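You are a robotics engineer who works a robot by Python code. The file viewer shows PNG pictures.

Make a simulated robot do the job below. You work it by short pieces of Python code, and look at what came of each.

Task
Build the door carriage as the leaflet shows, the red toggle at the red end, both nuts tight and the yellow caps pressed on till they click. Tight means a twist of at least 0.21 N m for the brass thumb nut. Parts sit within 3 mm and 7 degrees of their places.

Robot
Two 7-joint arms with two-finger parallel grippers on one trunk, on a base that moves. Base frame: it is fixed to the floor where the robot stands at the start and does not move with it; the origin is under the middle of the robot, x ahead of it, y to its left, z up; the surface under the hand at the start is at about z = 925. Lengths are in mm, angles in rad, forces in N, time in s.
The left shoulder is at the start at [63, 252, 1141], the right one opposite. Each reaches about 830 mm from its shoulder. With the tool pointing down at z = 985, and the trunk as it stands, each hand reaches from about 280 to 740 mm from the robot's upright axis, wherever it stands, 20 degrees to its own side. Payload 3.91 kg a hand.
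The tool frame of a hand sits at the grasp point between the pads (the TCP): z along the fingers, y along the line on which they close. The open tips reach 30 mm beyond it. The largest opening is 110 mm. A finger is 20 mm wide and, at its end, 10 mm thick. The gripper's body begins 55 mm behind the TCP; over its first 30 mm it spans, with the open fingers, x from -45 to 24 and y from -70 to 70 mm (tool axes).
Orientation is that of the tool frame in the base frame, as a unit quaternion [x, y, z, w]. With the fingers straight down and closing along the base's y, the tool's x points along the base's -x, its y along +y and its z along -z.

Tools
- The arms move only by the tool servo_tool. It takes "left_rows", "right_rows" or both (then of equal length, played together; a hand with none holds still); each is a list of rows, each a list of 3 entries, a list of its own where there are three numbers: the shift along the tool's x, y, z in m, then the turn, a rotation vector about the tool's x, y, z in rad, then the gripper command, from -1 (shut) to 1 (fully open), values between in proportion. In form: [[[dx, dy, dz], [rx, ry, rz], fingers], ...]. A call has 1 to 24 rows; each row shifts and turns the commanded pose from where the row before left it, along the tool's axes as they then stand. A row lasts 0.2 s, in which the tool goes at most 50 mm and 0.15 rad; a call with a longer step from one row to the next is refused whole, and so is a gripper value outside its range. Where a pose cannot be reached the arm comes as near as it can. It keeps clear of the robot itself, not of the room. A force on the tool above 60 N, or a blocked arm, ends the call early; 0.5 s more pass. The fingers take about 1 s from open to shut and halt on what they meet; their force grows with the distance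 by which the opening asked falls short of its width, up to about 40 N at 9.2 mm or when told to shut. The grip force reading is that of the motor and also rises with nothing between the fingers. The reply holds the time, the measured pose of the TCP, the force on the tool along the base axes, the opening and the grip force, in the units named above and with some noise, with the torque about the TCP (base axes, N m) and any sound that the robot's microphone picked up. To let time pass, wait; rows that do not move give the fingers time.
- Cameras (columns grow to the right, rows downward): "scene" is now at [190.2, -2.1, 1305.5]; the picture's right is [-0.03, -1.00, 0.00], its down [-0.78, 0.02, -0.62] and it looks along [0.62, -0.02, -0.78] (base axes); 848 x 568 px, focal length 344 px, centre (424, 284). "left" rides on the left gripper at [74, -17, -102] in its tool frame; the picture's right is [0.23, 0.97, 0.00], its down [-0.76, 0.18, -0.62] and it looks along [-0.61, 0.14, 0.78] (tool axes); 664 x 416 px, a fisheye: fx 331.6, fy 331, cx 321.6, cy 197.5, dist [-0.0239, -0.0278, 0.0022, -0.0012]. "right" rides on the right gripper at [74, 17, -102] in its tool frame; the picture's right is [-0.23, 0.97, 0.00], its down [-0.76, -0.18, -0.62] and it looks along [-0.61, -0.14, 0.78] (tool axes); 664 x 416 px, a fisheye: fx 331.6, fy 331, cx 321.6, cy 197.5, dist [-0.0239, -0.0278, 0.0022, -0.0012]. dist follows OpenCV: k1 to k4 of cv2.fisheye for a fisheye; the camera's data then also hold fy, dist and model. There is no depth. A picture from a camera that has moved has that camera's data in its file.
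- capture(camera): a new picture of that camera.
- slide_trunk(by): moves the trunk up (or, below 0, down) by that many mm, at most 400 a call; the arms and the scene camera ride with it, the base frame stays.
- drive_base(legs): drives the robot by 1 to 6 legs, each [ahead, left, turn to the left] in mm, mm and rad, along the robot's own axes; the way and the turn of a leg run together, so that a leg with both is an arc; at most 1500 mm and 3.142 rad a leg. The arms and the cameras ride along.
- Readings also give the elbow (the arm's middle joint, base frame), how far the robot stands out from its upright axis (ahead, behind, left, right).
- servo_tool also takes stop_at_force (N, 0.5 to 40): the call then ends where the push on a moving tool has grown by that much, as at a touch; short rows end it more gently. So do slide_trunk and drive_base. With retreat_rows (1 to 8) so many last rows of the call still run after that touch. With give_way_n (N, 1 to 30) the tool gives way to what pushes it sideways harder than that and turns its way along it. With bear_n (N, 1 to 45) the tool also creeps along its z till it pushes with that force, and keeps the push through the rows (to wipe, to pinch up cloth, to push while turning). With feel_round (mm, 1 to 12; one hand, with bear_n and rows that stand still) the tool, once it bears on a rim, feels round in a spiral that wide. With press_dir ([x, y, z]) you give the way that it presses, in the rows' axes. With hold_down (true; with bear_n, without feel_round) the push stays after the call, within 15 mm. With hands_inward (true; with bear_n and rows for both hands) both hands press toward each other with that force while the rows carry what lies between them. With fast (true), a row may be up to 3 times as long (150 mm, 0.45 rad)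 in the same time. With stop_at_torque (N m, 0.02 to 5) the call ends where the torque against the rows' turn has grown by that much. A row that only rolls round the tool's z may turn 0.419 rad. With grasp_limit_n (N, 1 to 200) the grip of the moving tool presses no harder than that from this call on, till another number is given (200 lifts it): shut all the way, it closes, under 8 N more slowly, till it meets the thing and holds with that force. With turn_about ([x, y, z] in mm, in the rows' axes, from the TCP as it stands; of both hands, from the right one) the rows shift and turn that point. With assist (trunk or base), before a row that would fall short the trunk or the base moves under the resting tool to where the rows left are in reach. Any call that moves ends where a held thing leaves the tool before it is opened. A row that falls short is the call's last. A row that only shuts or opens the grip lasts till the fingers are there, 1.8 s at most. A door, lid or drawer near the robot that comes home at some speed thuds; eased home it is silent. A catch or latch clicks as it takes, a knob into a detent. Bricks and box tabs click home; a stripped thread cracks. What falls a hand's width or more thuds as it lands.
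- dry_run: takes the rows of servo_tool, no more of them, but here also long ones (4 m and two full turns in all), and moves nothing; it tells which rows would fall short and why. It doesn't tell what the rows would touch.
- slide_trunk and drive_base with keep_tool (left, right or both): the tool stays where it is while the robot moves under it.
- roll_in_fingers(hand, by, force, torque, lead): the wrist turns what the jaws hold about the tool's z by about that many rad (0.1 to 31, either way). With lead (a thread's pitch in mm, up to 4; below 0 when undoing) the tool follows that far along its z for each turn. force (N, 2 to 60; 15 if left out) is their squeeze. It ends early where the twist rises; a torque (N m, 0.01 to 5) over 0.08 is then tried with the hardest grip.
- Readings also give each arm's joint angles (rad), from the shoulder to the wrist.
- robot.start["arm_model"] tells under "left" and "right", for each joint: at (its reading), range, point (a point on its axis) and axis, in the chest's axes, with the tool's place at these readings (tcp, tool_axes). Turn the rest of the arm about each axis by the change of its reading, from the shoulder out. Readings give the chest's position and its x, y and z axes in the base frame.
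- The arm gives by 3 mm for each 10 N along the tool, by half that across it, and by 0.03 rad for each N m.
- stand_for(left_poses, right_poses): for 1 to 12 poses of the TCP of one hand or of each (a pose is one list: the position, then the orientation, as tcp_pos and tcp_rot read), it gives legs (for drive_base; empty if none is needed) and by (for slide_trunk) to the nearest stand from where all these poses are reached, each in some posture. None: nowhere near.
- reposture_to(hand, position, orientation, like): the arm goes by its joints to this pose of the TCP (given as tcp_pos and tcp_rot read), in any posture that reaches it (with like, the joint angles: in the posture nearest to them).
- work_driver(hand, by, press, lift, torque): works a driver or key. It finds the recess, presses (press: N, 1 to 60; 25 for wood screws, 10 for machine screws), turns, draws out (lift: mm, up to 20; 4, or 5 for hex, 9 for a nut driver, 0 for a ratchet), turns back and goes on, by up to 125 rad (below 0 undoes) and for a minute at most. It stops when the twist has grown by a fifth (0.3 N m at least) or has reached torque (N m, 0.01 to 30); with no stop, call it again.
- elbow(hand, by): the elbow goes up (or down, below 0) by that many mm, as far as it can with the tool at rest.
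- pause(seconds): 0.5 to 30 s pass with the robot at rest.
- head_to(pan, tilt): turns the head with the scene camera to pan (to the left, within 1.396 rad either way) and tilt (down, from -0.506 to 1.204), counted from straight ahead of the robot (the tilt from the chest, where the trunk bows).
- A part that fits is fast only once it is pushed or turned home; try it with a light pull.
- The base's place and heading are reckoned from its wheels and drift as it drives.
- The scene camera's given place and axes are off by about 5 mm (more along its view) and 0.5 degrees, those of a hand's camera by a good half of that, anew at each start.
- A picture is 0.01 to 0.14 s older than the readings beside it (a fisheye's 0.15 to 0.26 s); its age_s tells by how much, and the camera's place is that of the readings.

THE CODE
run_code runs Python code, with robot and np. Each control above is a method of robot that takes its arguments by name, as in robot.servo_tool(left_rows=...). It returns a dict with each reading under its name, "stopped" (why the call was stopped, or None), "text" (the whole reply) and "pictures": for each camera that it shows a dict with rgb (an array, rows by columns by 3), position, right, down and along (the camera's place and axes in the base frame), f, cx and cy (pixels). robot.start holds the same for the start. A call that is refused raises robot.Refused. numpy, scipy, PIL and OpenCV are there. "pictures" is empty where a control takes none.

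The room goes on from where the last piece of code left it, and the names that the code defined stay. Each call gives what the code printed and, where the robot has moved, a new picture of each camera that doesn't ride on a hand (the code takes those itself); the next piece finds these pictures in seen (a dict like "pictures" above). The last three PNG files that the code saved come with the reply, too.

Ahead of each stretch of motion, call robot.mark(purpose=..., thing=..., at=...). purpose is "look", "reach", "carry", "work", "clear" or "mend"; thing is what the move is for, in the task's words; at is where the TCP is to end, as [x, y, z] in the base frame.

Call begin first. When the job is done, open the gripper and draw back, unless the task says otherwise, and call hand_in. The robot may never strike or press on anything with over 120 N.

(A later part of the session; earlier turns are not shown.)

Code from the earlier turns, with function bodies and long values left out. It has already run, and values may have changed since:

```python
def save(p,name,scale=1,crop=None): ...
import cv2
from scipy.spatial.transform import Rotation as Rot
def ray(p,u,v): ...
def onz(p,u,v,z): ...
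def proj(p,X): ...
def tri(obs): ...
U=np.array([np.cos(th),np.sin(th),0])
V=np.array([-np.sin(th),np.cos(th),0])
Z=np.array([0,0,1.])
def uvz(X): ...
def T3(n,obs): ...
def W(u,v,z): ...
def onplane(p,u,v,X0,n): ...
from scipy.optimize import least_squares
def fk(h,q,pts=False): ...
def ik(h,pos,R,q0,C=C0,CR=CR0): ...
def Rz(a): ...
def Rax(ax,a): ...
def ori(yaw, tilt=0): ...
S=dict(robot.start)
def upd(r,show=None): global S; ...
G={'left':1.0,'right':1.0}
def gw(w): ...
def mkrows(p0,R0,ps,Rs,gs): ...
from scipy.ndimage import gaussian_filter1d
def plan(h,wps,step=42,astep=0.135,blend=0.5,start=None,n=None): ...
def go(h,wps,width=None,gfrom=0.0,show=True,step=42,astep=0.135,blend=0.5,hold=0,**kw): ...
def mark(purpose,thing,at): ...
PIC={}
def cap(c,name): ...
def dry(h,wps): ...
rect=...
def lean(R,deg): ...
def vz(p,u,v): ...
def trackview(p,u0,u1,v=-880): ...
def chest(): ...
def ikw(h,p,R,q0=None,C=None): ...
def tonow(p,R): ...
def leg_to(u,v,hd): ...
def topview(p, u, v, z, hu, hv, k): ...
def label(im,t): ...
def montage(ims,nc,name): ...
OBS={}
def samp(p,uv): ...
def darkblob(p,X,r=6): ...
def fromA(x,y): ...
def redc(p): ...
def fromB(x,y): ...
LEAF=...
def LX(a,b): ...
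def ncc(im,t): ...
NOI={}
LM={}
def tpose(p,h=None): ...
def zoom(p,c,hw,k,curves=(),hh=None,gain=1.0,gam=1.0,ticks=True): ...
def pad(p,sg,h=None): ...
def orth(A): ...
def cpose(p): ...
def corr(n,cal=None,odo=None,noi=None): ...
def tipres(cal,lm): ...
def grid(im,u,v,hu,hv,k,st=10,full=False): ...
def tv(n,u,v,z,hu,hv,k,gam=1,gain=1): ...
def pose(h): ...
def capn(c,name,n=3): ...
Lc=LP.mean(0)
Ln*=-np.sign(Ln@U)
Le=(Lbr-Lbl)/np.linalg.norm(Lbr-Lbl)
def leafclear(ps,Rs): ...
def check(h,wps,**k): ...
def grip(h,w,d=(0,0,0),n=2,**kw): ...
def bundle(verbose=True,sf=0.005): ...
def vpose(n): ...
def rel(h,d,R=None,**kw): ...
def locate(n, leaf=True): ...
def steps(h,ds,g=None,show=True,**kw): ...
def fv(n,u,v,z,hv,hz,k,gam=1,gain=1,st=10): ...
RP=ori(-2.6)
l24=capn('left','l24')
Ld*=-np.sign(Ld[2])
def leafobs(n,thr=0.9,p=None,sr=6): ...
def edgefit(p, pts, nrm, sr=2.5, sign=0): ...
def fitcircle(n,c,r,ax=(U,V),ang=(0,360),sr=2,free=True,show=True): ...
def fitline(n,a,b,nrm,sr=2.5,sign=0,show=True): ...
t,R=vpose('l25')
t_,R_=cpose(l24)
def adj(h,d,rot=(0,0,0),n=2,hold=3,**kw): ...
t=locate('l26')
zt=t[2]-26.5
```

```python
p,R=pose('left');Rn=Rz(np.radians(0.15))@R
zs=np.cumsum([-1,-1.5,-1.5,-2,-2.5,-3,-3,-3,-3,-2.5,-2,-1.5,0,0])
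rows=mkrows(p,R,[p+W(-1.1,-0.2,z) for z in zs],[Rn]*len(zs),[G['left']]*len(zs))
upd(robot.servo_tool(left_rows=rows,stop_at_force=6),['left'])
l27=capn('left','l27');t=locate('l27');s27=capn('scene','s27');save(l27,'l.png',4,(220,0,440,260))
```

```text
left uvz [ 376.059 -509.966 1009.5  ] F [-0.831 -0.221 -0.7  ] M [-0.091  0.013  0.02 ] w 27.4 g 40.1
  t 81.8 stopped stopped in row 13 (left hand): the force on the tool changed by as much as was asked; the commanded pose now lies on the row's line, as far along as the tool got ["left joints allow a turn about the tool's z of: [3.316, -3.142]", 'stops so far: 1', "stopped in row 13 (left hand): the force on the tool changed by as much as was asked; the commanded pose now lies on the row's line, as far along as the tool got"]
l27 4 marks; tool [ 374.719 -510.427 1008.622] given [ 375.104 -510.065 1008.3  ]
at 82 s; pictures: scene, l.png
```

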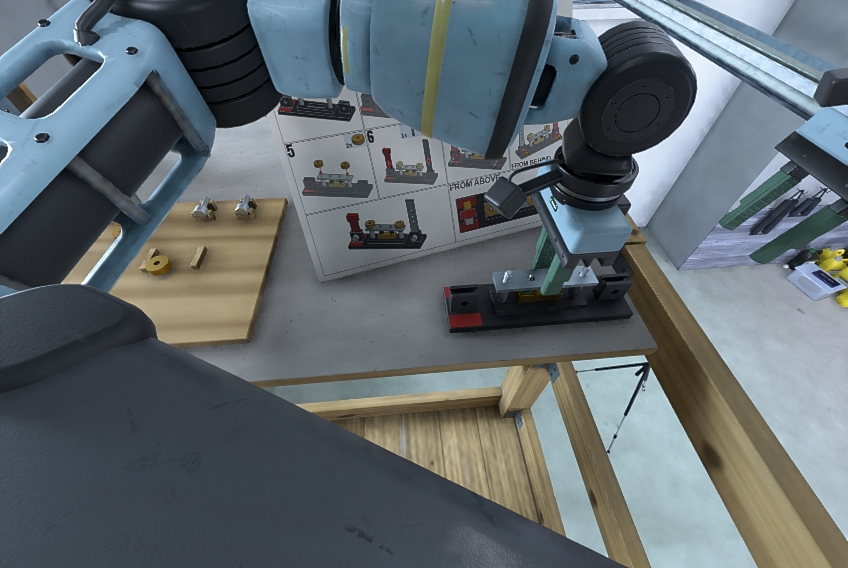

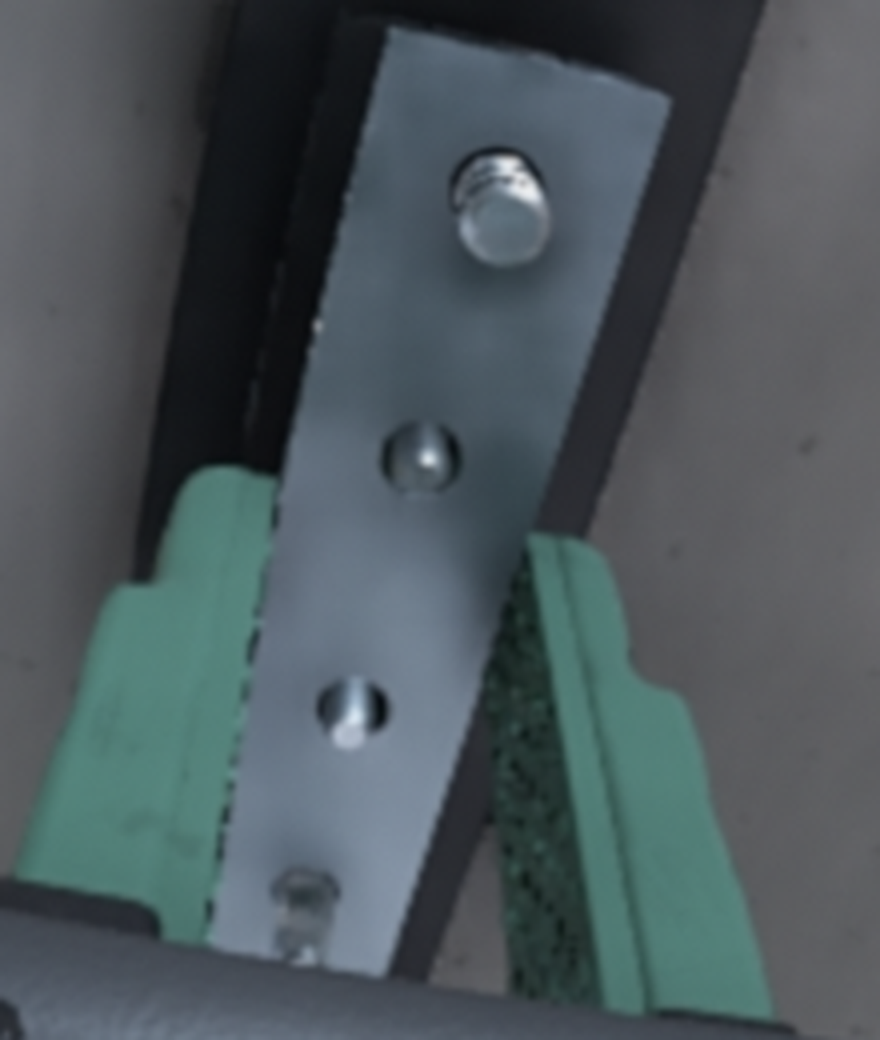

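```python
mark('clear','steel plate',pose('left')[0])
grip('left',44,n=3)
l28=capn('left','l28');t=locate('l28');s28=capn('scene','s28')
montage([fv('l28',374.5,-510,985,70,20,9),fv('s28',374.5,-510,985,70,20,9),tv('l28',374,-510,982,22,70,9)],1,'a.png')
montage([tv('l14',475,6,949.5,28,28,10),tv('l5',475,6,949.5,28,28,10),tv('l18',547.6,83.7,949.5,28,28,10),tv('l7',547.6,83.7,949.5,28,28,10)],2,'b.png')
```

```text
left uvz [ 376.094 -509.873 1009.5  ] F [-0.515 -0.233  0.3  ] M [-0.016 -0.015 -0.02 ] w 44.3 g 0.0
  t 82.8 stopped None ["left joints allow a turn about the tool's z of: [3.316, -3.142]", 'stops so far: 1']
l28 4 marks; tool [ 374.775 -510.316 1008.656] given [ 375.104 -510.051 1008.29 ]
at 83 s; pictures: scene, a.png, b.png
```

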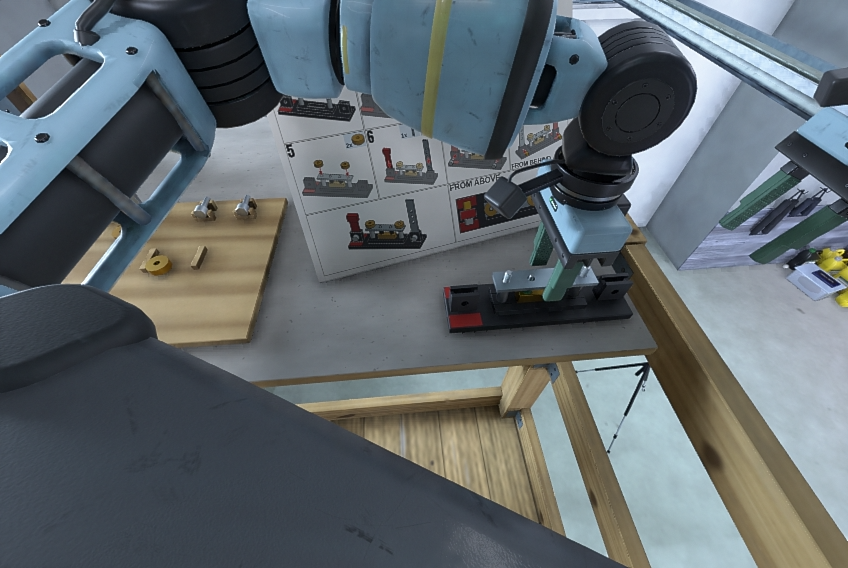

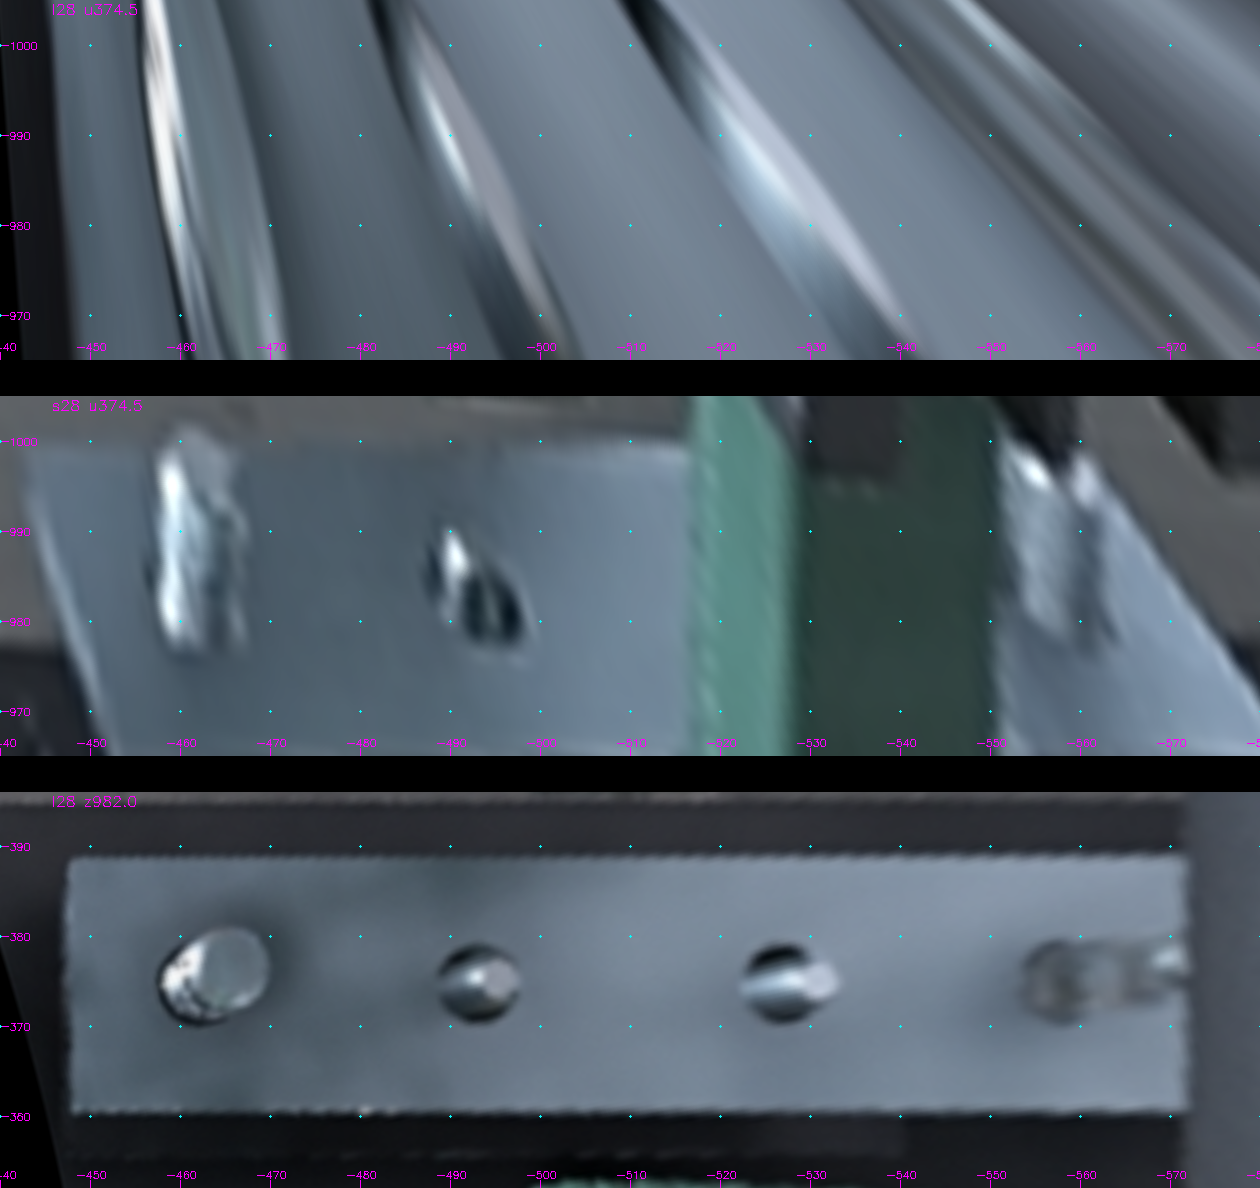

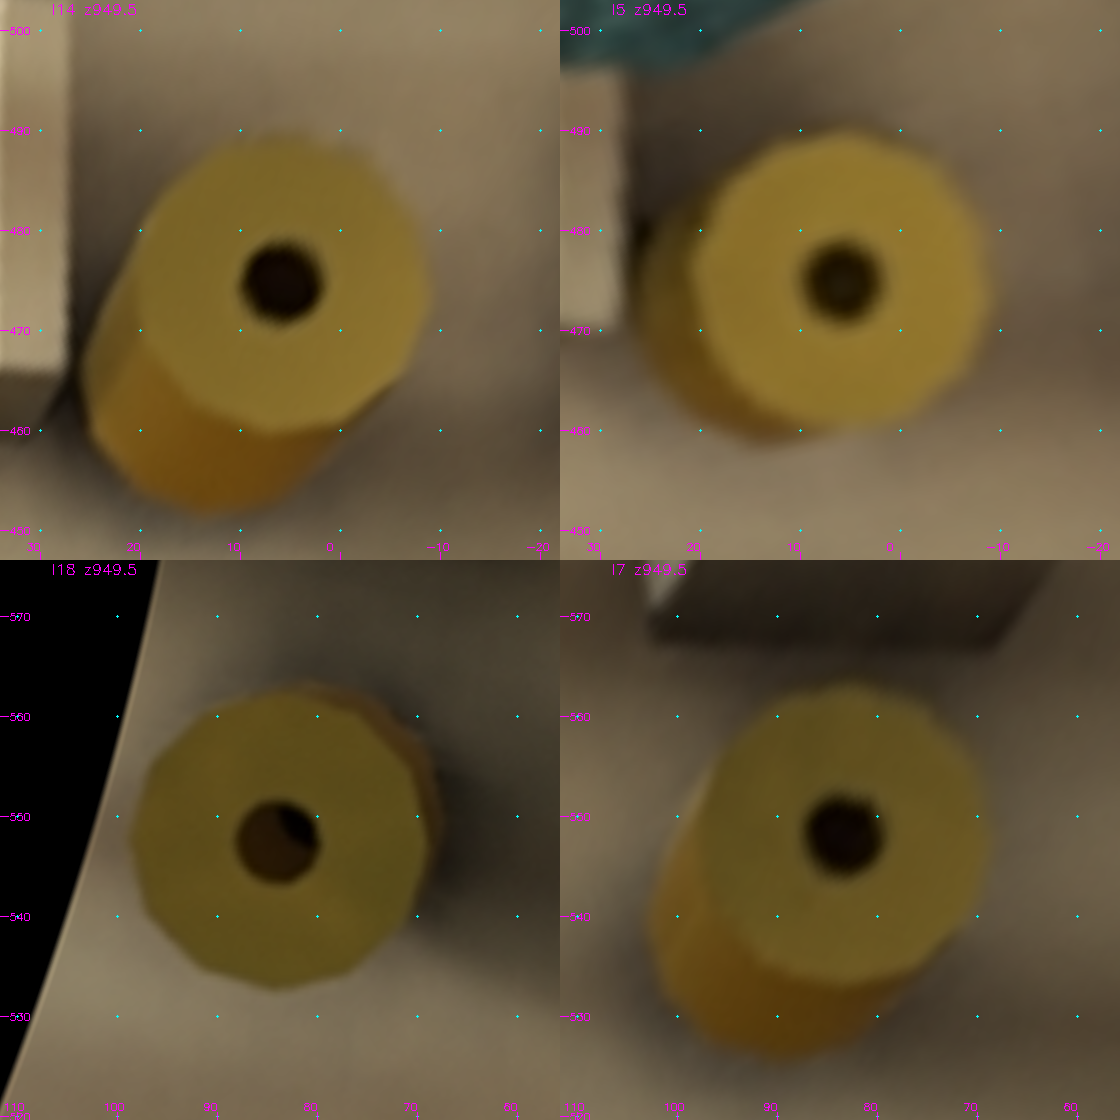

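```python
RN=ori(-78.5);tp=W(474.8,5.9,975)
p,R=pose('left')
wp=[(p+42*Z,None),(W(390,-300,1048),None),(W(428,-130,1035),RN),(tp+35*Z,RN),(tp,RN)]
if check('left',wp):
    mark('reach','first brass thumb nut',tp)
    go('left',wp,hold=3)
    l29=capn('left','l29');s29=capn('scene','s29');t=locate('l29',False);save(l29,'l.png',2)
    c,r_=fitcircle('l29',uvz(onz(corr('l29'),*darkblob(corr('l29'),LM['nB'],8),949.5)),4.2)
    montage([tv('l29',475,6,949.5,28,28,10),tv('s29',374,-511,982,35,70,6)],2,'a.png')
```

```text
17 rows; leaflet 26 every row is in reach
left uvz [476.671   7.139 976.5  ] F [-0.106 -0.281 -0.9  ] M [ 0.009 -0.004  0.   ] w 44.3 g 0.0
  t 86.9 stopped None ["left joints allow a turn about the tool's z of: [2.443, -3.491]", 'stops so far: 1']
  rows 20 err [ 0.74   0.007 -0.136] [-0.216 -0.006 -0.221]
l29 0 marks; tool [475.54    5.907 974.864] given [475.54    5.907 974.864]
l29 circle [475.54   5.09 949.5 ] r 4.10 res 0.01
at 87 s; pictures: scene, l.png, a.png
```

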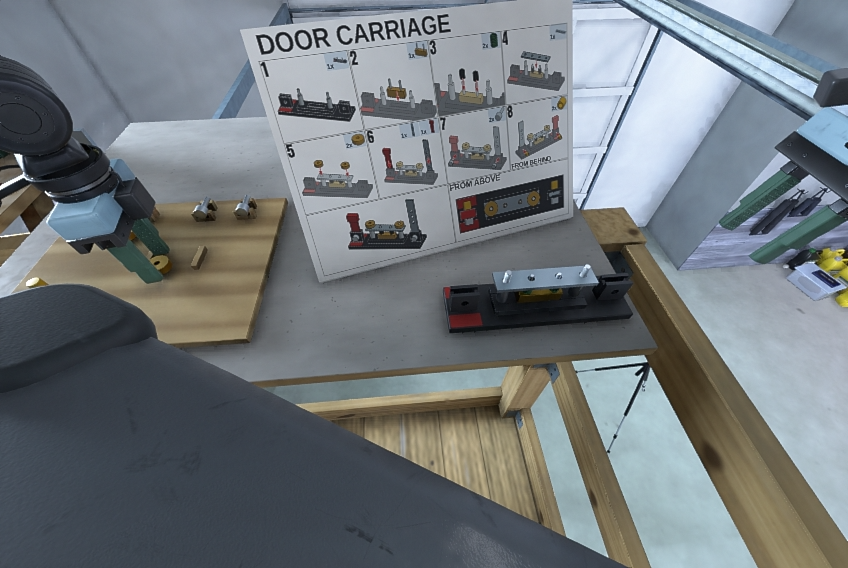

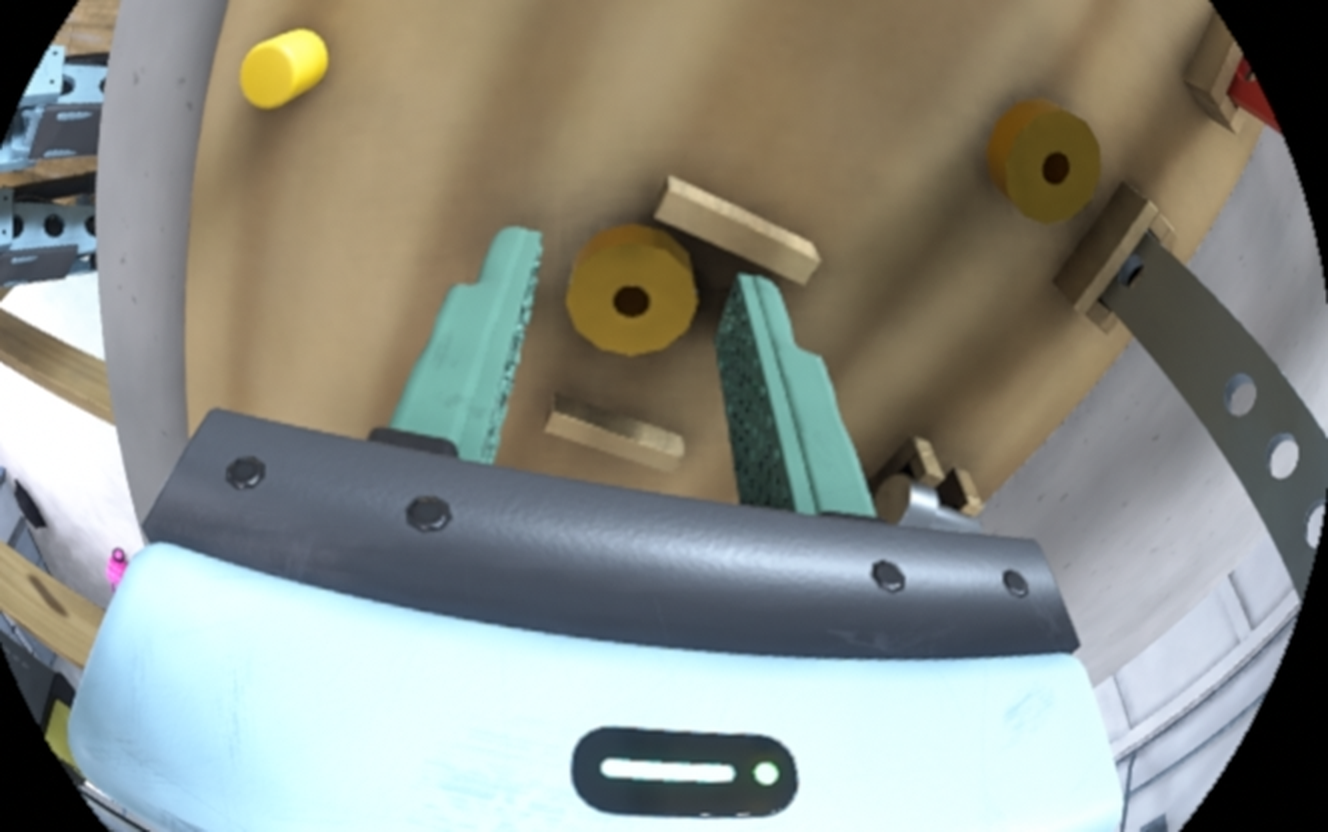

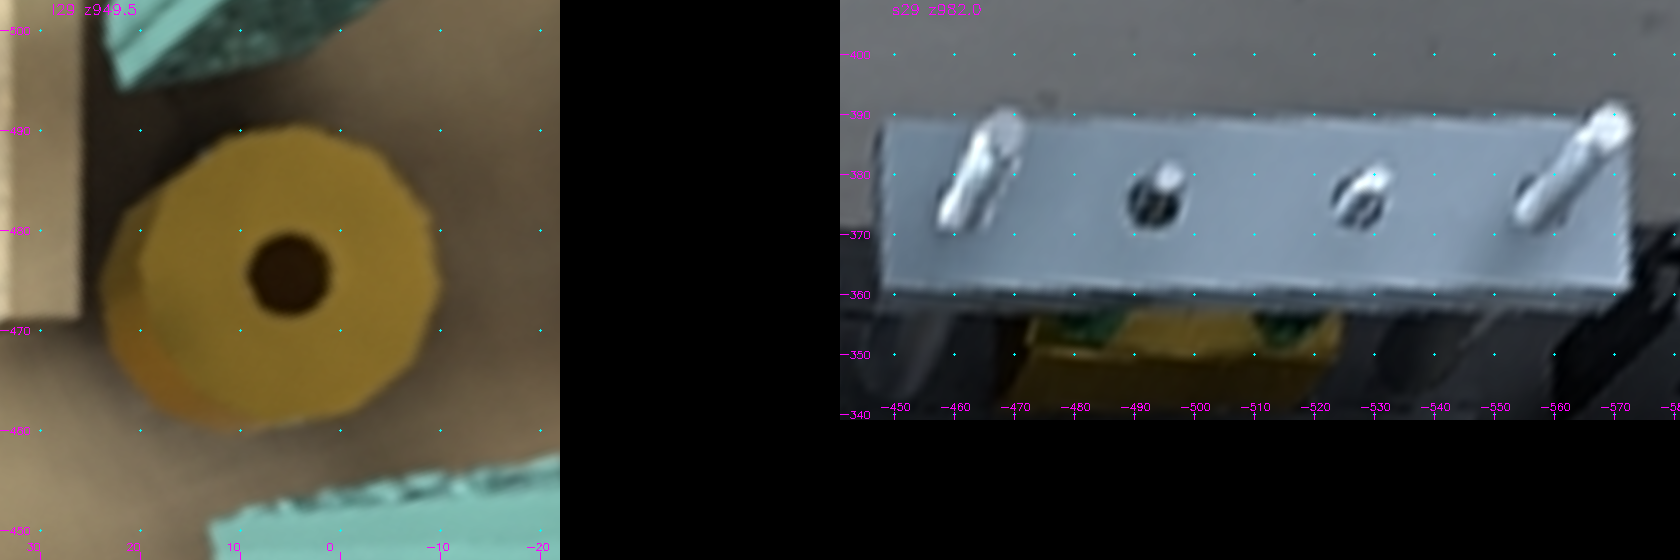

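```python
grip('left',0,(0,-0.6,-2.2),n=3)
l30=capn('left','l30');t30=locate('l30',False)
c,r_=fitcircle('l30',uvz(onz(corr('l30'),*darkblob(corr('l30'),LM['nB'],8),949.5)),4.2)
p,R=pose('left');print('in tool',R.T@(c-p))
tp=W(374.65,-558.3,1041)
wp=[(p+45*Z,None),(W(430,-130,1040),None),(W(392,-300,1055),None),(tp+16*Z,RN),(tp,None)]
if 27<S['left_width']<31 and check('left',wp,blend=0.35):
    mark('carry','first brass thumb nut',tp)
    go('left',wp,hold=3,blend=0.35)
    l31=capn('left','l31');s31=capn('scene','s31');t=locate('l31');save(l31,'l.png',2)
    zt=t[2]-t30[2]+949.5
    c,r_=fitcircle('l31',(t[0],t[1],zt),4.15);fitcircle('l31',uvz(c),14.7)
    for v_ in(-493.3,-527.3): fitcircle('l31',(374.6,v_,982),4.4)
    tt,R=vpose('l31');print(np.degrees(uvz(Rot.from_matrix(R@RN.T).as_rotvec())))
    montage([tv('l31',374,-545,982,22,35,9),tv('l31',374,-545,zt,22,35,9),tv('s31',374,-545,982,22,35,9),tv('s31',374,-545,zt,22,35,9)],2,'b.png')
```

```text
left uvz [475.31    4.659 974.2  ] F [-0.644 -0.292  0.8  ] M [-0.008  0.035  0.03 ] w 28.6 g 40.1
  t 88.0 stopped None ["left joints allow a turn about the tool's z of: [2.443, -3.491]", 'stops so far: 1']
l30 0 marks; tool [475.446   6.097 972.307] given [475.446   6.097 972.307]
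l30 circle [475.24   5.72 949.5 ] r 4.07 res 0.01
in tool [-0.284 -0.239 22.808]
17 rows; leaflet 26 every row is in reach
left uvz [ 376.021 -559.744 1040.5  ] F [0.925 0.186 0.   ] M [ 0.006 -0.013  0.   ] w 28.6 g 40.1
  t 92.1 stopped None ["left joints allow a turn about the tool's z of: [3.316, -2.967]", 'stops so far: 1']
  rows 20 err [-0.005 -1.706 -2.105] [0.094 0.169 0.224]
l31 5 marks; tool [ 374.958 -559.717 1039.828] given [ 374.645 -560.006 1038.895]
l31 circle [ 374.76 -560.03 1017.02] r 4.05 res 0.01
l31 circle [ 374.83 -560.08 1017.02] r 14.60 res 0.11
l31 circle [ 374.16 -493.46  982.  ] r 3.85 res 0.11
l31 circle [ 374.72 -527.21  982.  ] r 4.48 res 0.03
[0.084 0.122 0.243]
at 92 s; pictures: scene, l.png, b.png
```

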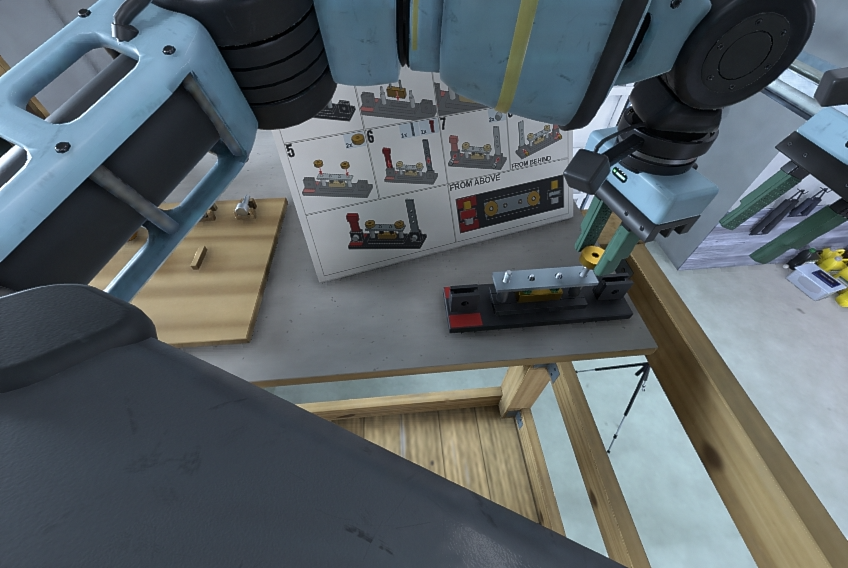

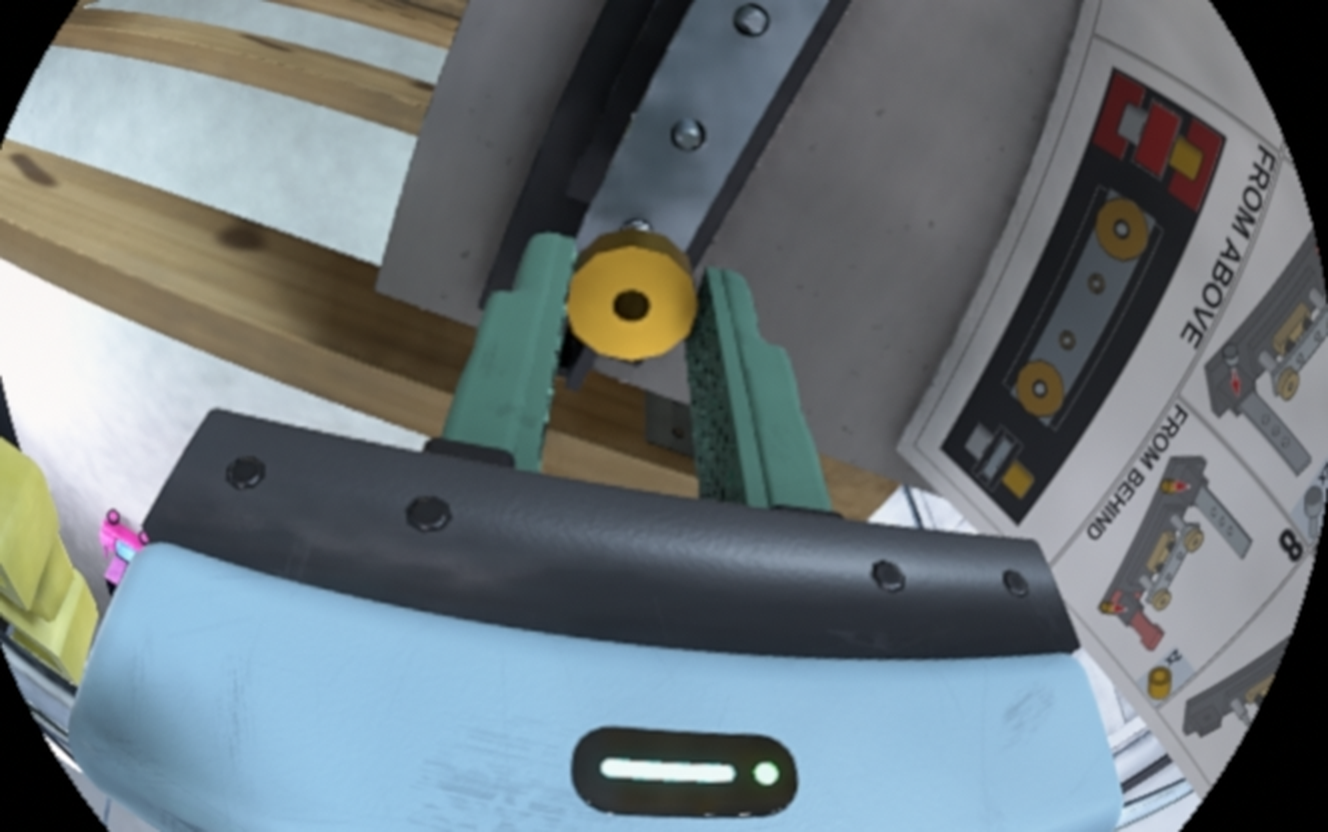

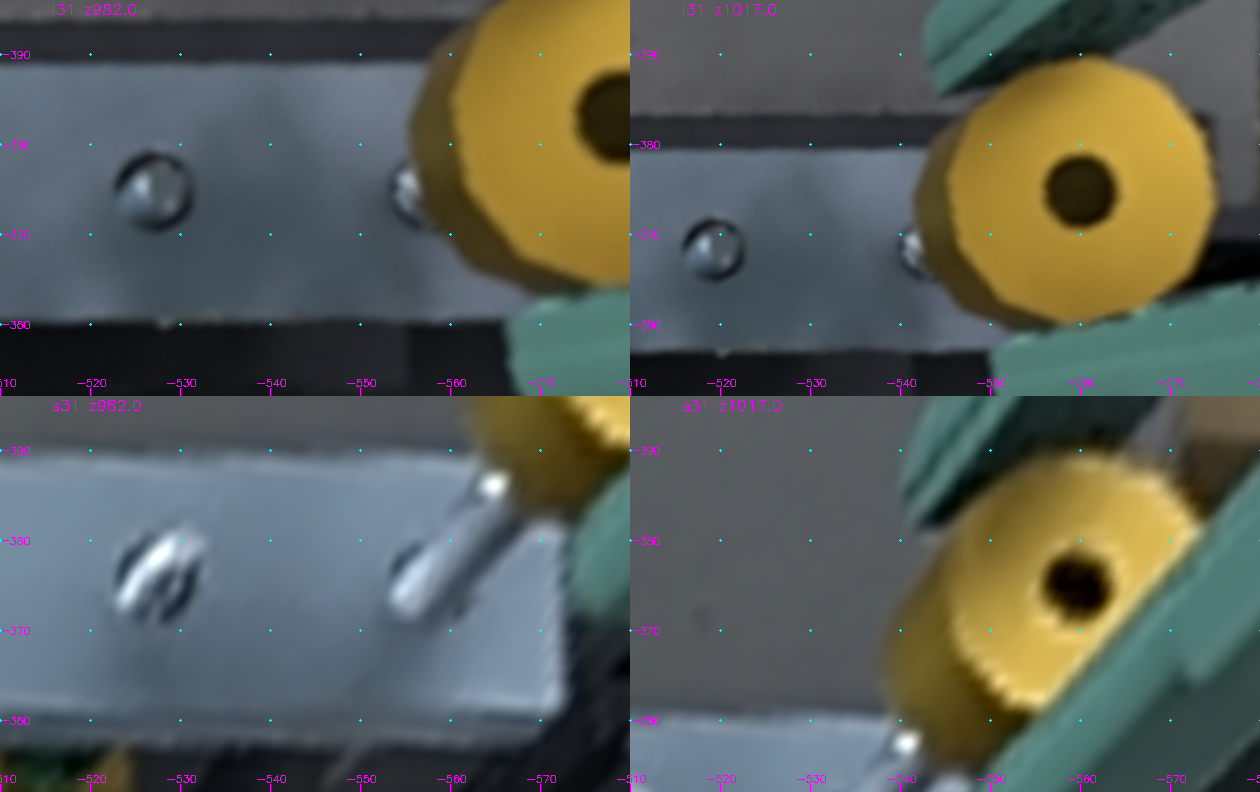

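```python
steps('left',[(0,1.4,-2.5),(0,0,-2.5)]+[(0,0,-1.6)]*9,stop_at_force=4)
upd(robot.pause(seconds=0.5),['left'])
l32=capn('left','l32');s32=capn('scene','s32');t=locate('l32')
zt=t[2]-t30[2]+949.5
c,r_=fitcircle('l32',(t[0],t[1],zt),4.15);fitcircle('l32',(374.6,-527.3,982),4.4)
montage([tv('l32',374,-545,982,22,35,9),tv('l32',374,-545,zt,22,35,9),fv('s32',374.7,-545,995,35,22,9),tv('s32',374,-545,zt,22,35,9)],2,'b.png')
```

```text
left uvz [ 377.602 -558.95  1035.4  ] F [-0.187  0.07  -1.1  ] M [ 0.012 -0.026  0.03 ] w 28.6 g 40.1
  t 93.5 stopped stopped in row 5 (left hand): the force on the tool changed by as much as was asked; the commanded pose now lies on the row's line, as far along as the tool got ["left joints allow a turn about the tool's z of: [3.316, -2.967]", 'stops so far: 1', "stopped in row 5 (left hand): the force on the tool changed by as much as was asked; the commanded pose now lies on the row's line, as far along as the tool got"]
  at [ 377.104 -557.923 1035.976] moved [ 2.459  2.083 -2.92 ]
left uvz [ 377.602 -558.95  1035.4  ] F [-0.328 -0.304 -0.3  ] M [-0.04   0.036  0.   ] w 28.6 g 39.6
  t 94.1 stopped None ['stops so far: 1']
l32 5 marks; tool [ 377.05  -558.298 1035.522] given [ 377.079 -557.991 1035.962]
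l32 circle [ 376.87 -558.62 1012.72] r 4.04 res 0.01
l32 circle [ 375.68 -527.67  982.  ] r 3.57 res 0.14
at 94 s; pictures: scene, b.png
```

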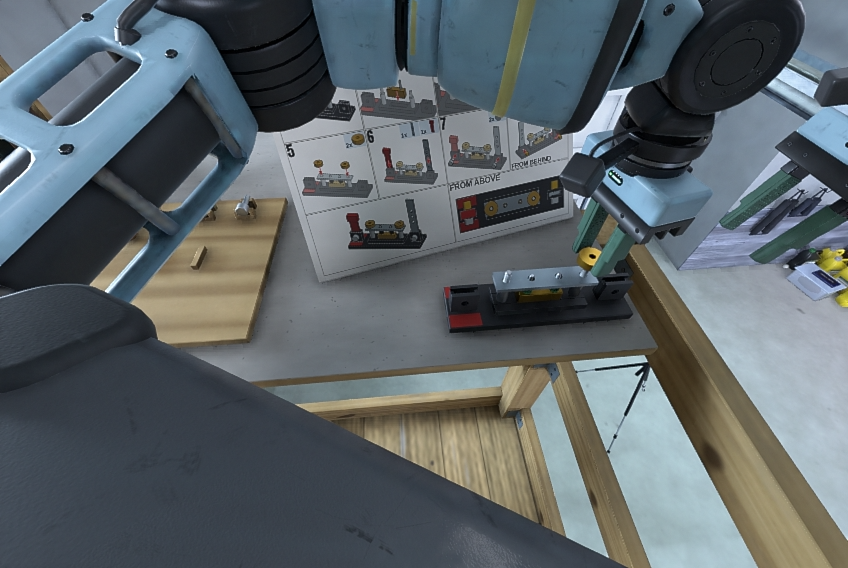

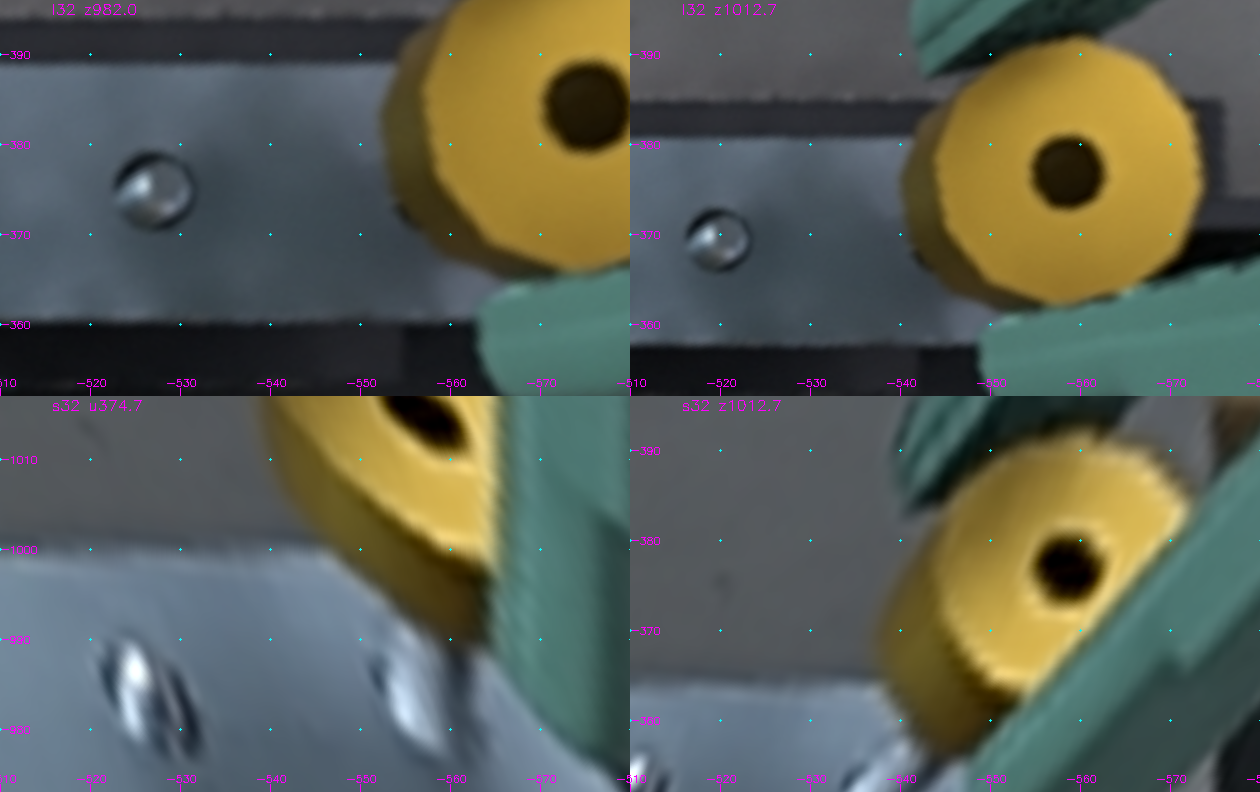

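```python
for n in('s7','s9','s10','s11','s13','s14','s16','s18','s20','s22','s25','s26','s27','s28','s29','s31','s32'):
    p=PIC[n];print(n,p['S']['time_s'],uvz(p['position']),uvz(p['along']).round(4).tolist(),p['S']['robot x, y, heading'],p['S']['left_joint angles'])
```

```text
s7 24.9 [ 126.702 -338.428 1305.5  ] [0.62, -0.0515, -0.7829] [54.4, -277.4, -0.146] [2.241, 1.939, -1.304, 2.077, 1.745, -2.011, -0.902]
s9 31.9 [ 126.27  -338.159 1306.9  ] [0.6199, -0.0514, -0.783] [54.4, -277.4, -0.146] [2.173, 0.19, -1.436, 1.531, 1.705, -1.74, 0.291]
s10 33.4 [ 126.363 -338.194 1306.9  ] [0.6199, -0.0514, -0.783] [54.4, -277.4, -0.146] [2.065, 0.218, -1.492, 1.585, 1.606, -1.66, 0.3]
s11 34.9 [ 126.399 -338.1   1306.9  ] [0.6199, -0.0514, -0.783] [54.4, -277.4, -0.146] [2.056, 0.223, -1.494, 1.593, 1.599, -1.656, 0.305]
s13 37.9 [ 126.27  -338.159 1306.9  ] [0.62, -0.0515, -0.7829] [54.4, -277.4, -0.146] [2.04, 0.223, -1.499, 1.597, 1.583, -1.648, 0.307]
s14 42.0 [ 126.083 -338.088 1307.4  ] [0.6199, -0.0514, -0.783] [54.4, -277.4, -0.146] [1.979, 2.065, -1.464, 2.478, 1.696, -1.508, -0.656]
s16 48.2 [ 125.989 -338.053 1307.6  ] [0.62, -0.0515, -0.7829] [54.4, -277.4, -0.146] [2.093, 0.22, -1.403, 1.585, 1.604, -1.651, 0.302]
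s18 56.2 [ 125.895 -338.018 1307.7  ] [0.6199, -0.0515, -0.783] [54.4, -277.4, -0.146] [1.861, 1.428, -1.367, 1.829, 1.192, -1.824, -1.075]
s20 62.4 [ 125.966 -337.831 1308.   ] [0.6199, -0.0515, -0.783] [54.4, -277.4, -0.146] [2.396, -0.031, -1.868, 1.346, 1.943, -1.791, -0.141]
s22 70.2 [ 125.591 -337.69  1308.7  ] [0.62, -0.0515, -0.7829] [54.4, -277.4, -0.146] [2.539, 1.602, -1.984, 2.354, 1.632, -1.656, 1.22]
s25 77.7 [ 125.182 -337.642 1309.8  ] [0.6199, -0.0515, -0.783] [54.4, -277.4, -0.146] [2.349, 0.201, -1.733, 1.566, 1.887, -1.475, 0.251]
s26 78.8 [ 125.275 -337.678 1309.8  ] [0.6199, -0.0514, -0.783] [54.4, -277.4, -0.146] [2.337, 0.199, -1.744, 1.555, 1.878, -1.478, 0.25]
s27 81.8 [ 125.124 -337.513 1309.8  ] [0.62, -0.0515, -0.7829] [54.4, -277.4, -0.146] [2.3, 0.202, -1.758, 1.573, 1.841, -1.45, 0.265]
s28 82.8 [ 125.217 -337.549 1309.8  ] [0.62, -0.0515, -0.7829] [54.4, -277.4, -0.146] [2.3, 0.202, -1.758, 1.573, 1.841, -1.45, 0.265]
s29 86.9 [ 125.217 -337.549 1310.   ] [0.6199, -0.0514, -0.783] [54.4, -277.4, -0.146] [2.424, 1.773, -1.843, 2.131, 1.569, -1.712, -0.506]
s31 92.1 [ 125.404 -337.619 1309.6  ] [0.6199, -0.0514, -0.783] [54.4, -277.4, -0.146] [2.327, 0.051, -1.73, 1.323, 1.901, -1.513, 0.375]
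s32 94.1 [ 125.311 -337.584 1309.6  ] [0.6199, -0.0515, -0.783] [54.4, -277.4, -0.146] [2.318, 0.056, -1.731, 1.328, 1.892, -1.51, 0.375]
at 94 s; pictures: none, as the robot has not moved
```

```python
steps('left',[(-2.0,0.3,0),(0,0,-0.5)]+[(0,0,-1.2)]*9,stop_at_force=5)
upd(robot.pause(seconds=0.5),['left'])
def nutlook(k,v0):
    l_=capn('left','l'+k);s_=capn('scene','s'+k);t=locate('l'+k)
    zt=t[2]-22.8
    c,r_=fitcircle('l'+k,(t[0],t[1],zt),4.15);c2,r_=fitcircle('s'+k,(t[0],t[1],zt),4.15)
    montage([tv('l'+k,374,v0,982,22,35,9),tv('l'+k,374,v0,zt,22,35,9),fv('s'+k,374.7,v0,995,35,22,9),tv('s'+k,374,v0,zt,22,35,9)],2,'b.png')
nutlook('33',-545)
```

```text
left uvz [ 376.949 -556.994 1025.9  ] F [-0.514  0.621  0.1  ] M [ 0.006 -0.013 -0.02 ] w 28.6 g 39.8
  t 96.8 stopped stopped in row 11 (left hand): the force on the tool changed by as much as was asked; the commanded pose now lies on the row's line, as far along as the tool got ["left joints allow a turn about the tool's z of: [3.316, -2.967]", 'stops so far: 1', "stopped in row 11 (left hand): the force on the tool changed by as much as was asked; the commanded pose now lies on the row's line, as far along as the tool got"]
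  at [ 375.047 -557.922 1025.069] moved [ -2.032   0.069 -10.893]
left uvz [ 376.949 -556.994 1025.9  ] F [-0.094  0.035  0.4  ] M [ 0.025 -0.02   0.01 ] w 28.6 g 40.2
  t 97.3 stopped None ['stops so far: 1']
l33 5 marks; tool [ 375.145 -557.742 1025.723] given [ 375.022 -558.014 1025.071]
l33 circle [ 374.88 -557.94 1002.92] r 4.07 res 0.02
s33 circle [ 374.63 -557.98 1002.92] r 3.92 res 0.10
at 97 s; pictures: scene, b.png
```

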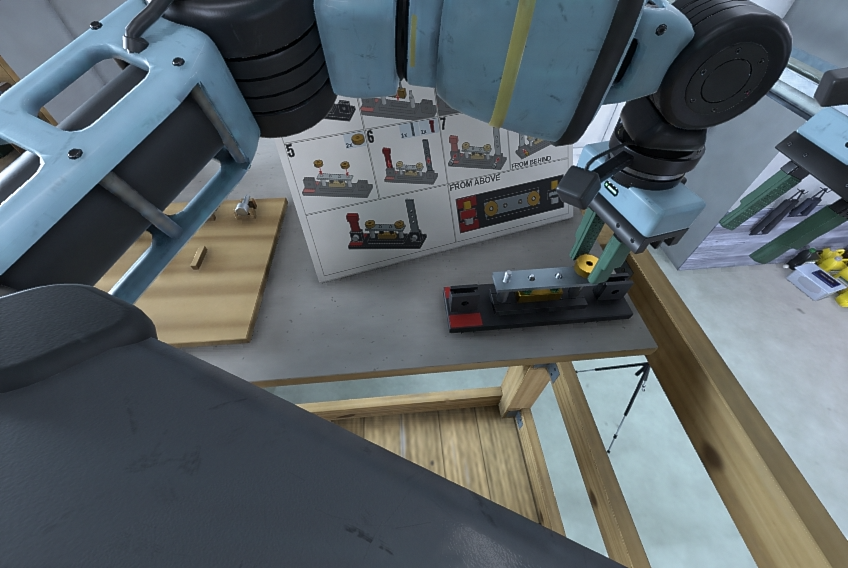

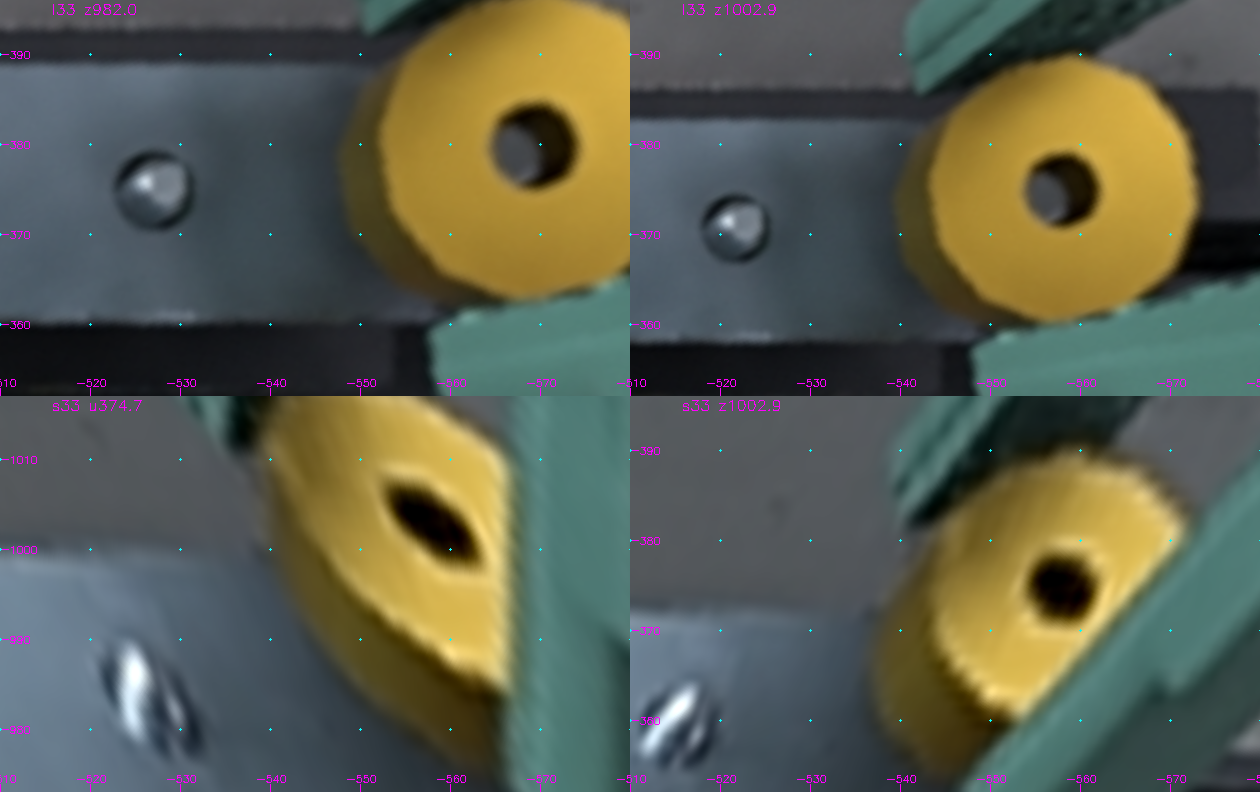

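```python
p,R=pose('left');mark('work','first brass thumb nut',p-8*Z)
rows=[[[0,0,0],[0,0,a],-1] for a in [.2,.33]+[.38]*6+[.2,0,0,0]]
r=upd(robot.servo_tool(left_rows=rows,bear_n=4,stop_at_torque=0.15),['left']);print(r['text'])
nutlook('34',-558)
```

```text
left uvz [ 375.836 -557.965 1025.7  ] F [ 2.902 -0.238  4.1  ] M [0.004 0.009 0.   ] w 28.6 g 40.5
  t 100.2 stopped None ["left joints allow a turn about the tool's z of: [0.349, -5.585]", 'stops so far: 1']
time_s: 100.2
left_tcp_pos: [548.3, -389.8, 1025.7]
left_tcp_rot: [0.906, -0.423, 0.002, -0.001]
left_force: [2.8, 0.8, 4.1]
left_mean force: [2.34, 0.64, 3.07]
left_moment: [0.0, 0.01, 0.0]
left_width: 28.6
left_grip_force: 40.5
left_joint angles: [2.117, 0.065, -1.478, 1.349, 1.634, -1.686, -2.581]
left_elbow: [476.0, -93.0, 1178.7]
right_tcp_pos: [614.8, -563.1, 1049.2]
right_tcp_rot: [0.558, 0.807, 0.11, -0.158]
right_force: [0.6, 0.3, -1.6]
right_mean force: [0.2, 0.24, -0.05]
right_moment: [0.0, 0.02, 0.0]
right_width: 45.0
right_grip_force: 0.1
right_joint angles: [2.169, 0.557, -1.574, 1.11, -1.107, 1.658, -1.475]
right_elbow: [348.2, -724.7, 1185.4]
left joints allow a turn about the tool's z of: [0.349, -5.585]
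trunk travel left (down, up): [-407.0, 107.0]
robot x, y, heading: [54.4, -277.4, -0.146]
stands out: [689.0, 288.0, 316.0, 468.0]
chest position: [95.4, -284.2, 1152.6]
chest axes: [[0.8895, -0.1271, -0.439], [0.1414, 0.99, -0.0001], [0.4346, -0.062, 0.8985]]
head pan, tilt: [0.419, 0.899]
stops so far: 1
l34 3 marks; tool [ 375.344 -557.943 1024.266] given [ 376.439 -558.266 1024.538]
l34 circle [ 375.66 -557.82 1001.47] r 4.16 res 0.09
s34 circle [ 375.12 -558.51 1001.47] r 3.87 res 0.13
at 100 s; pictures: scene, b.png
```

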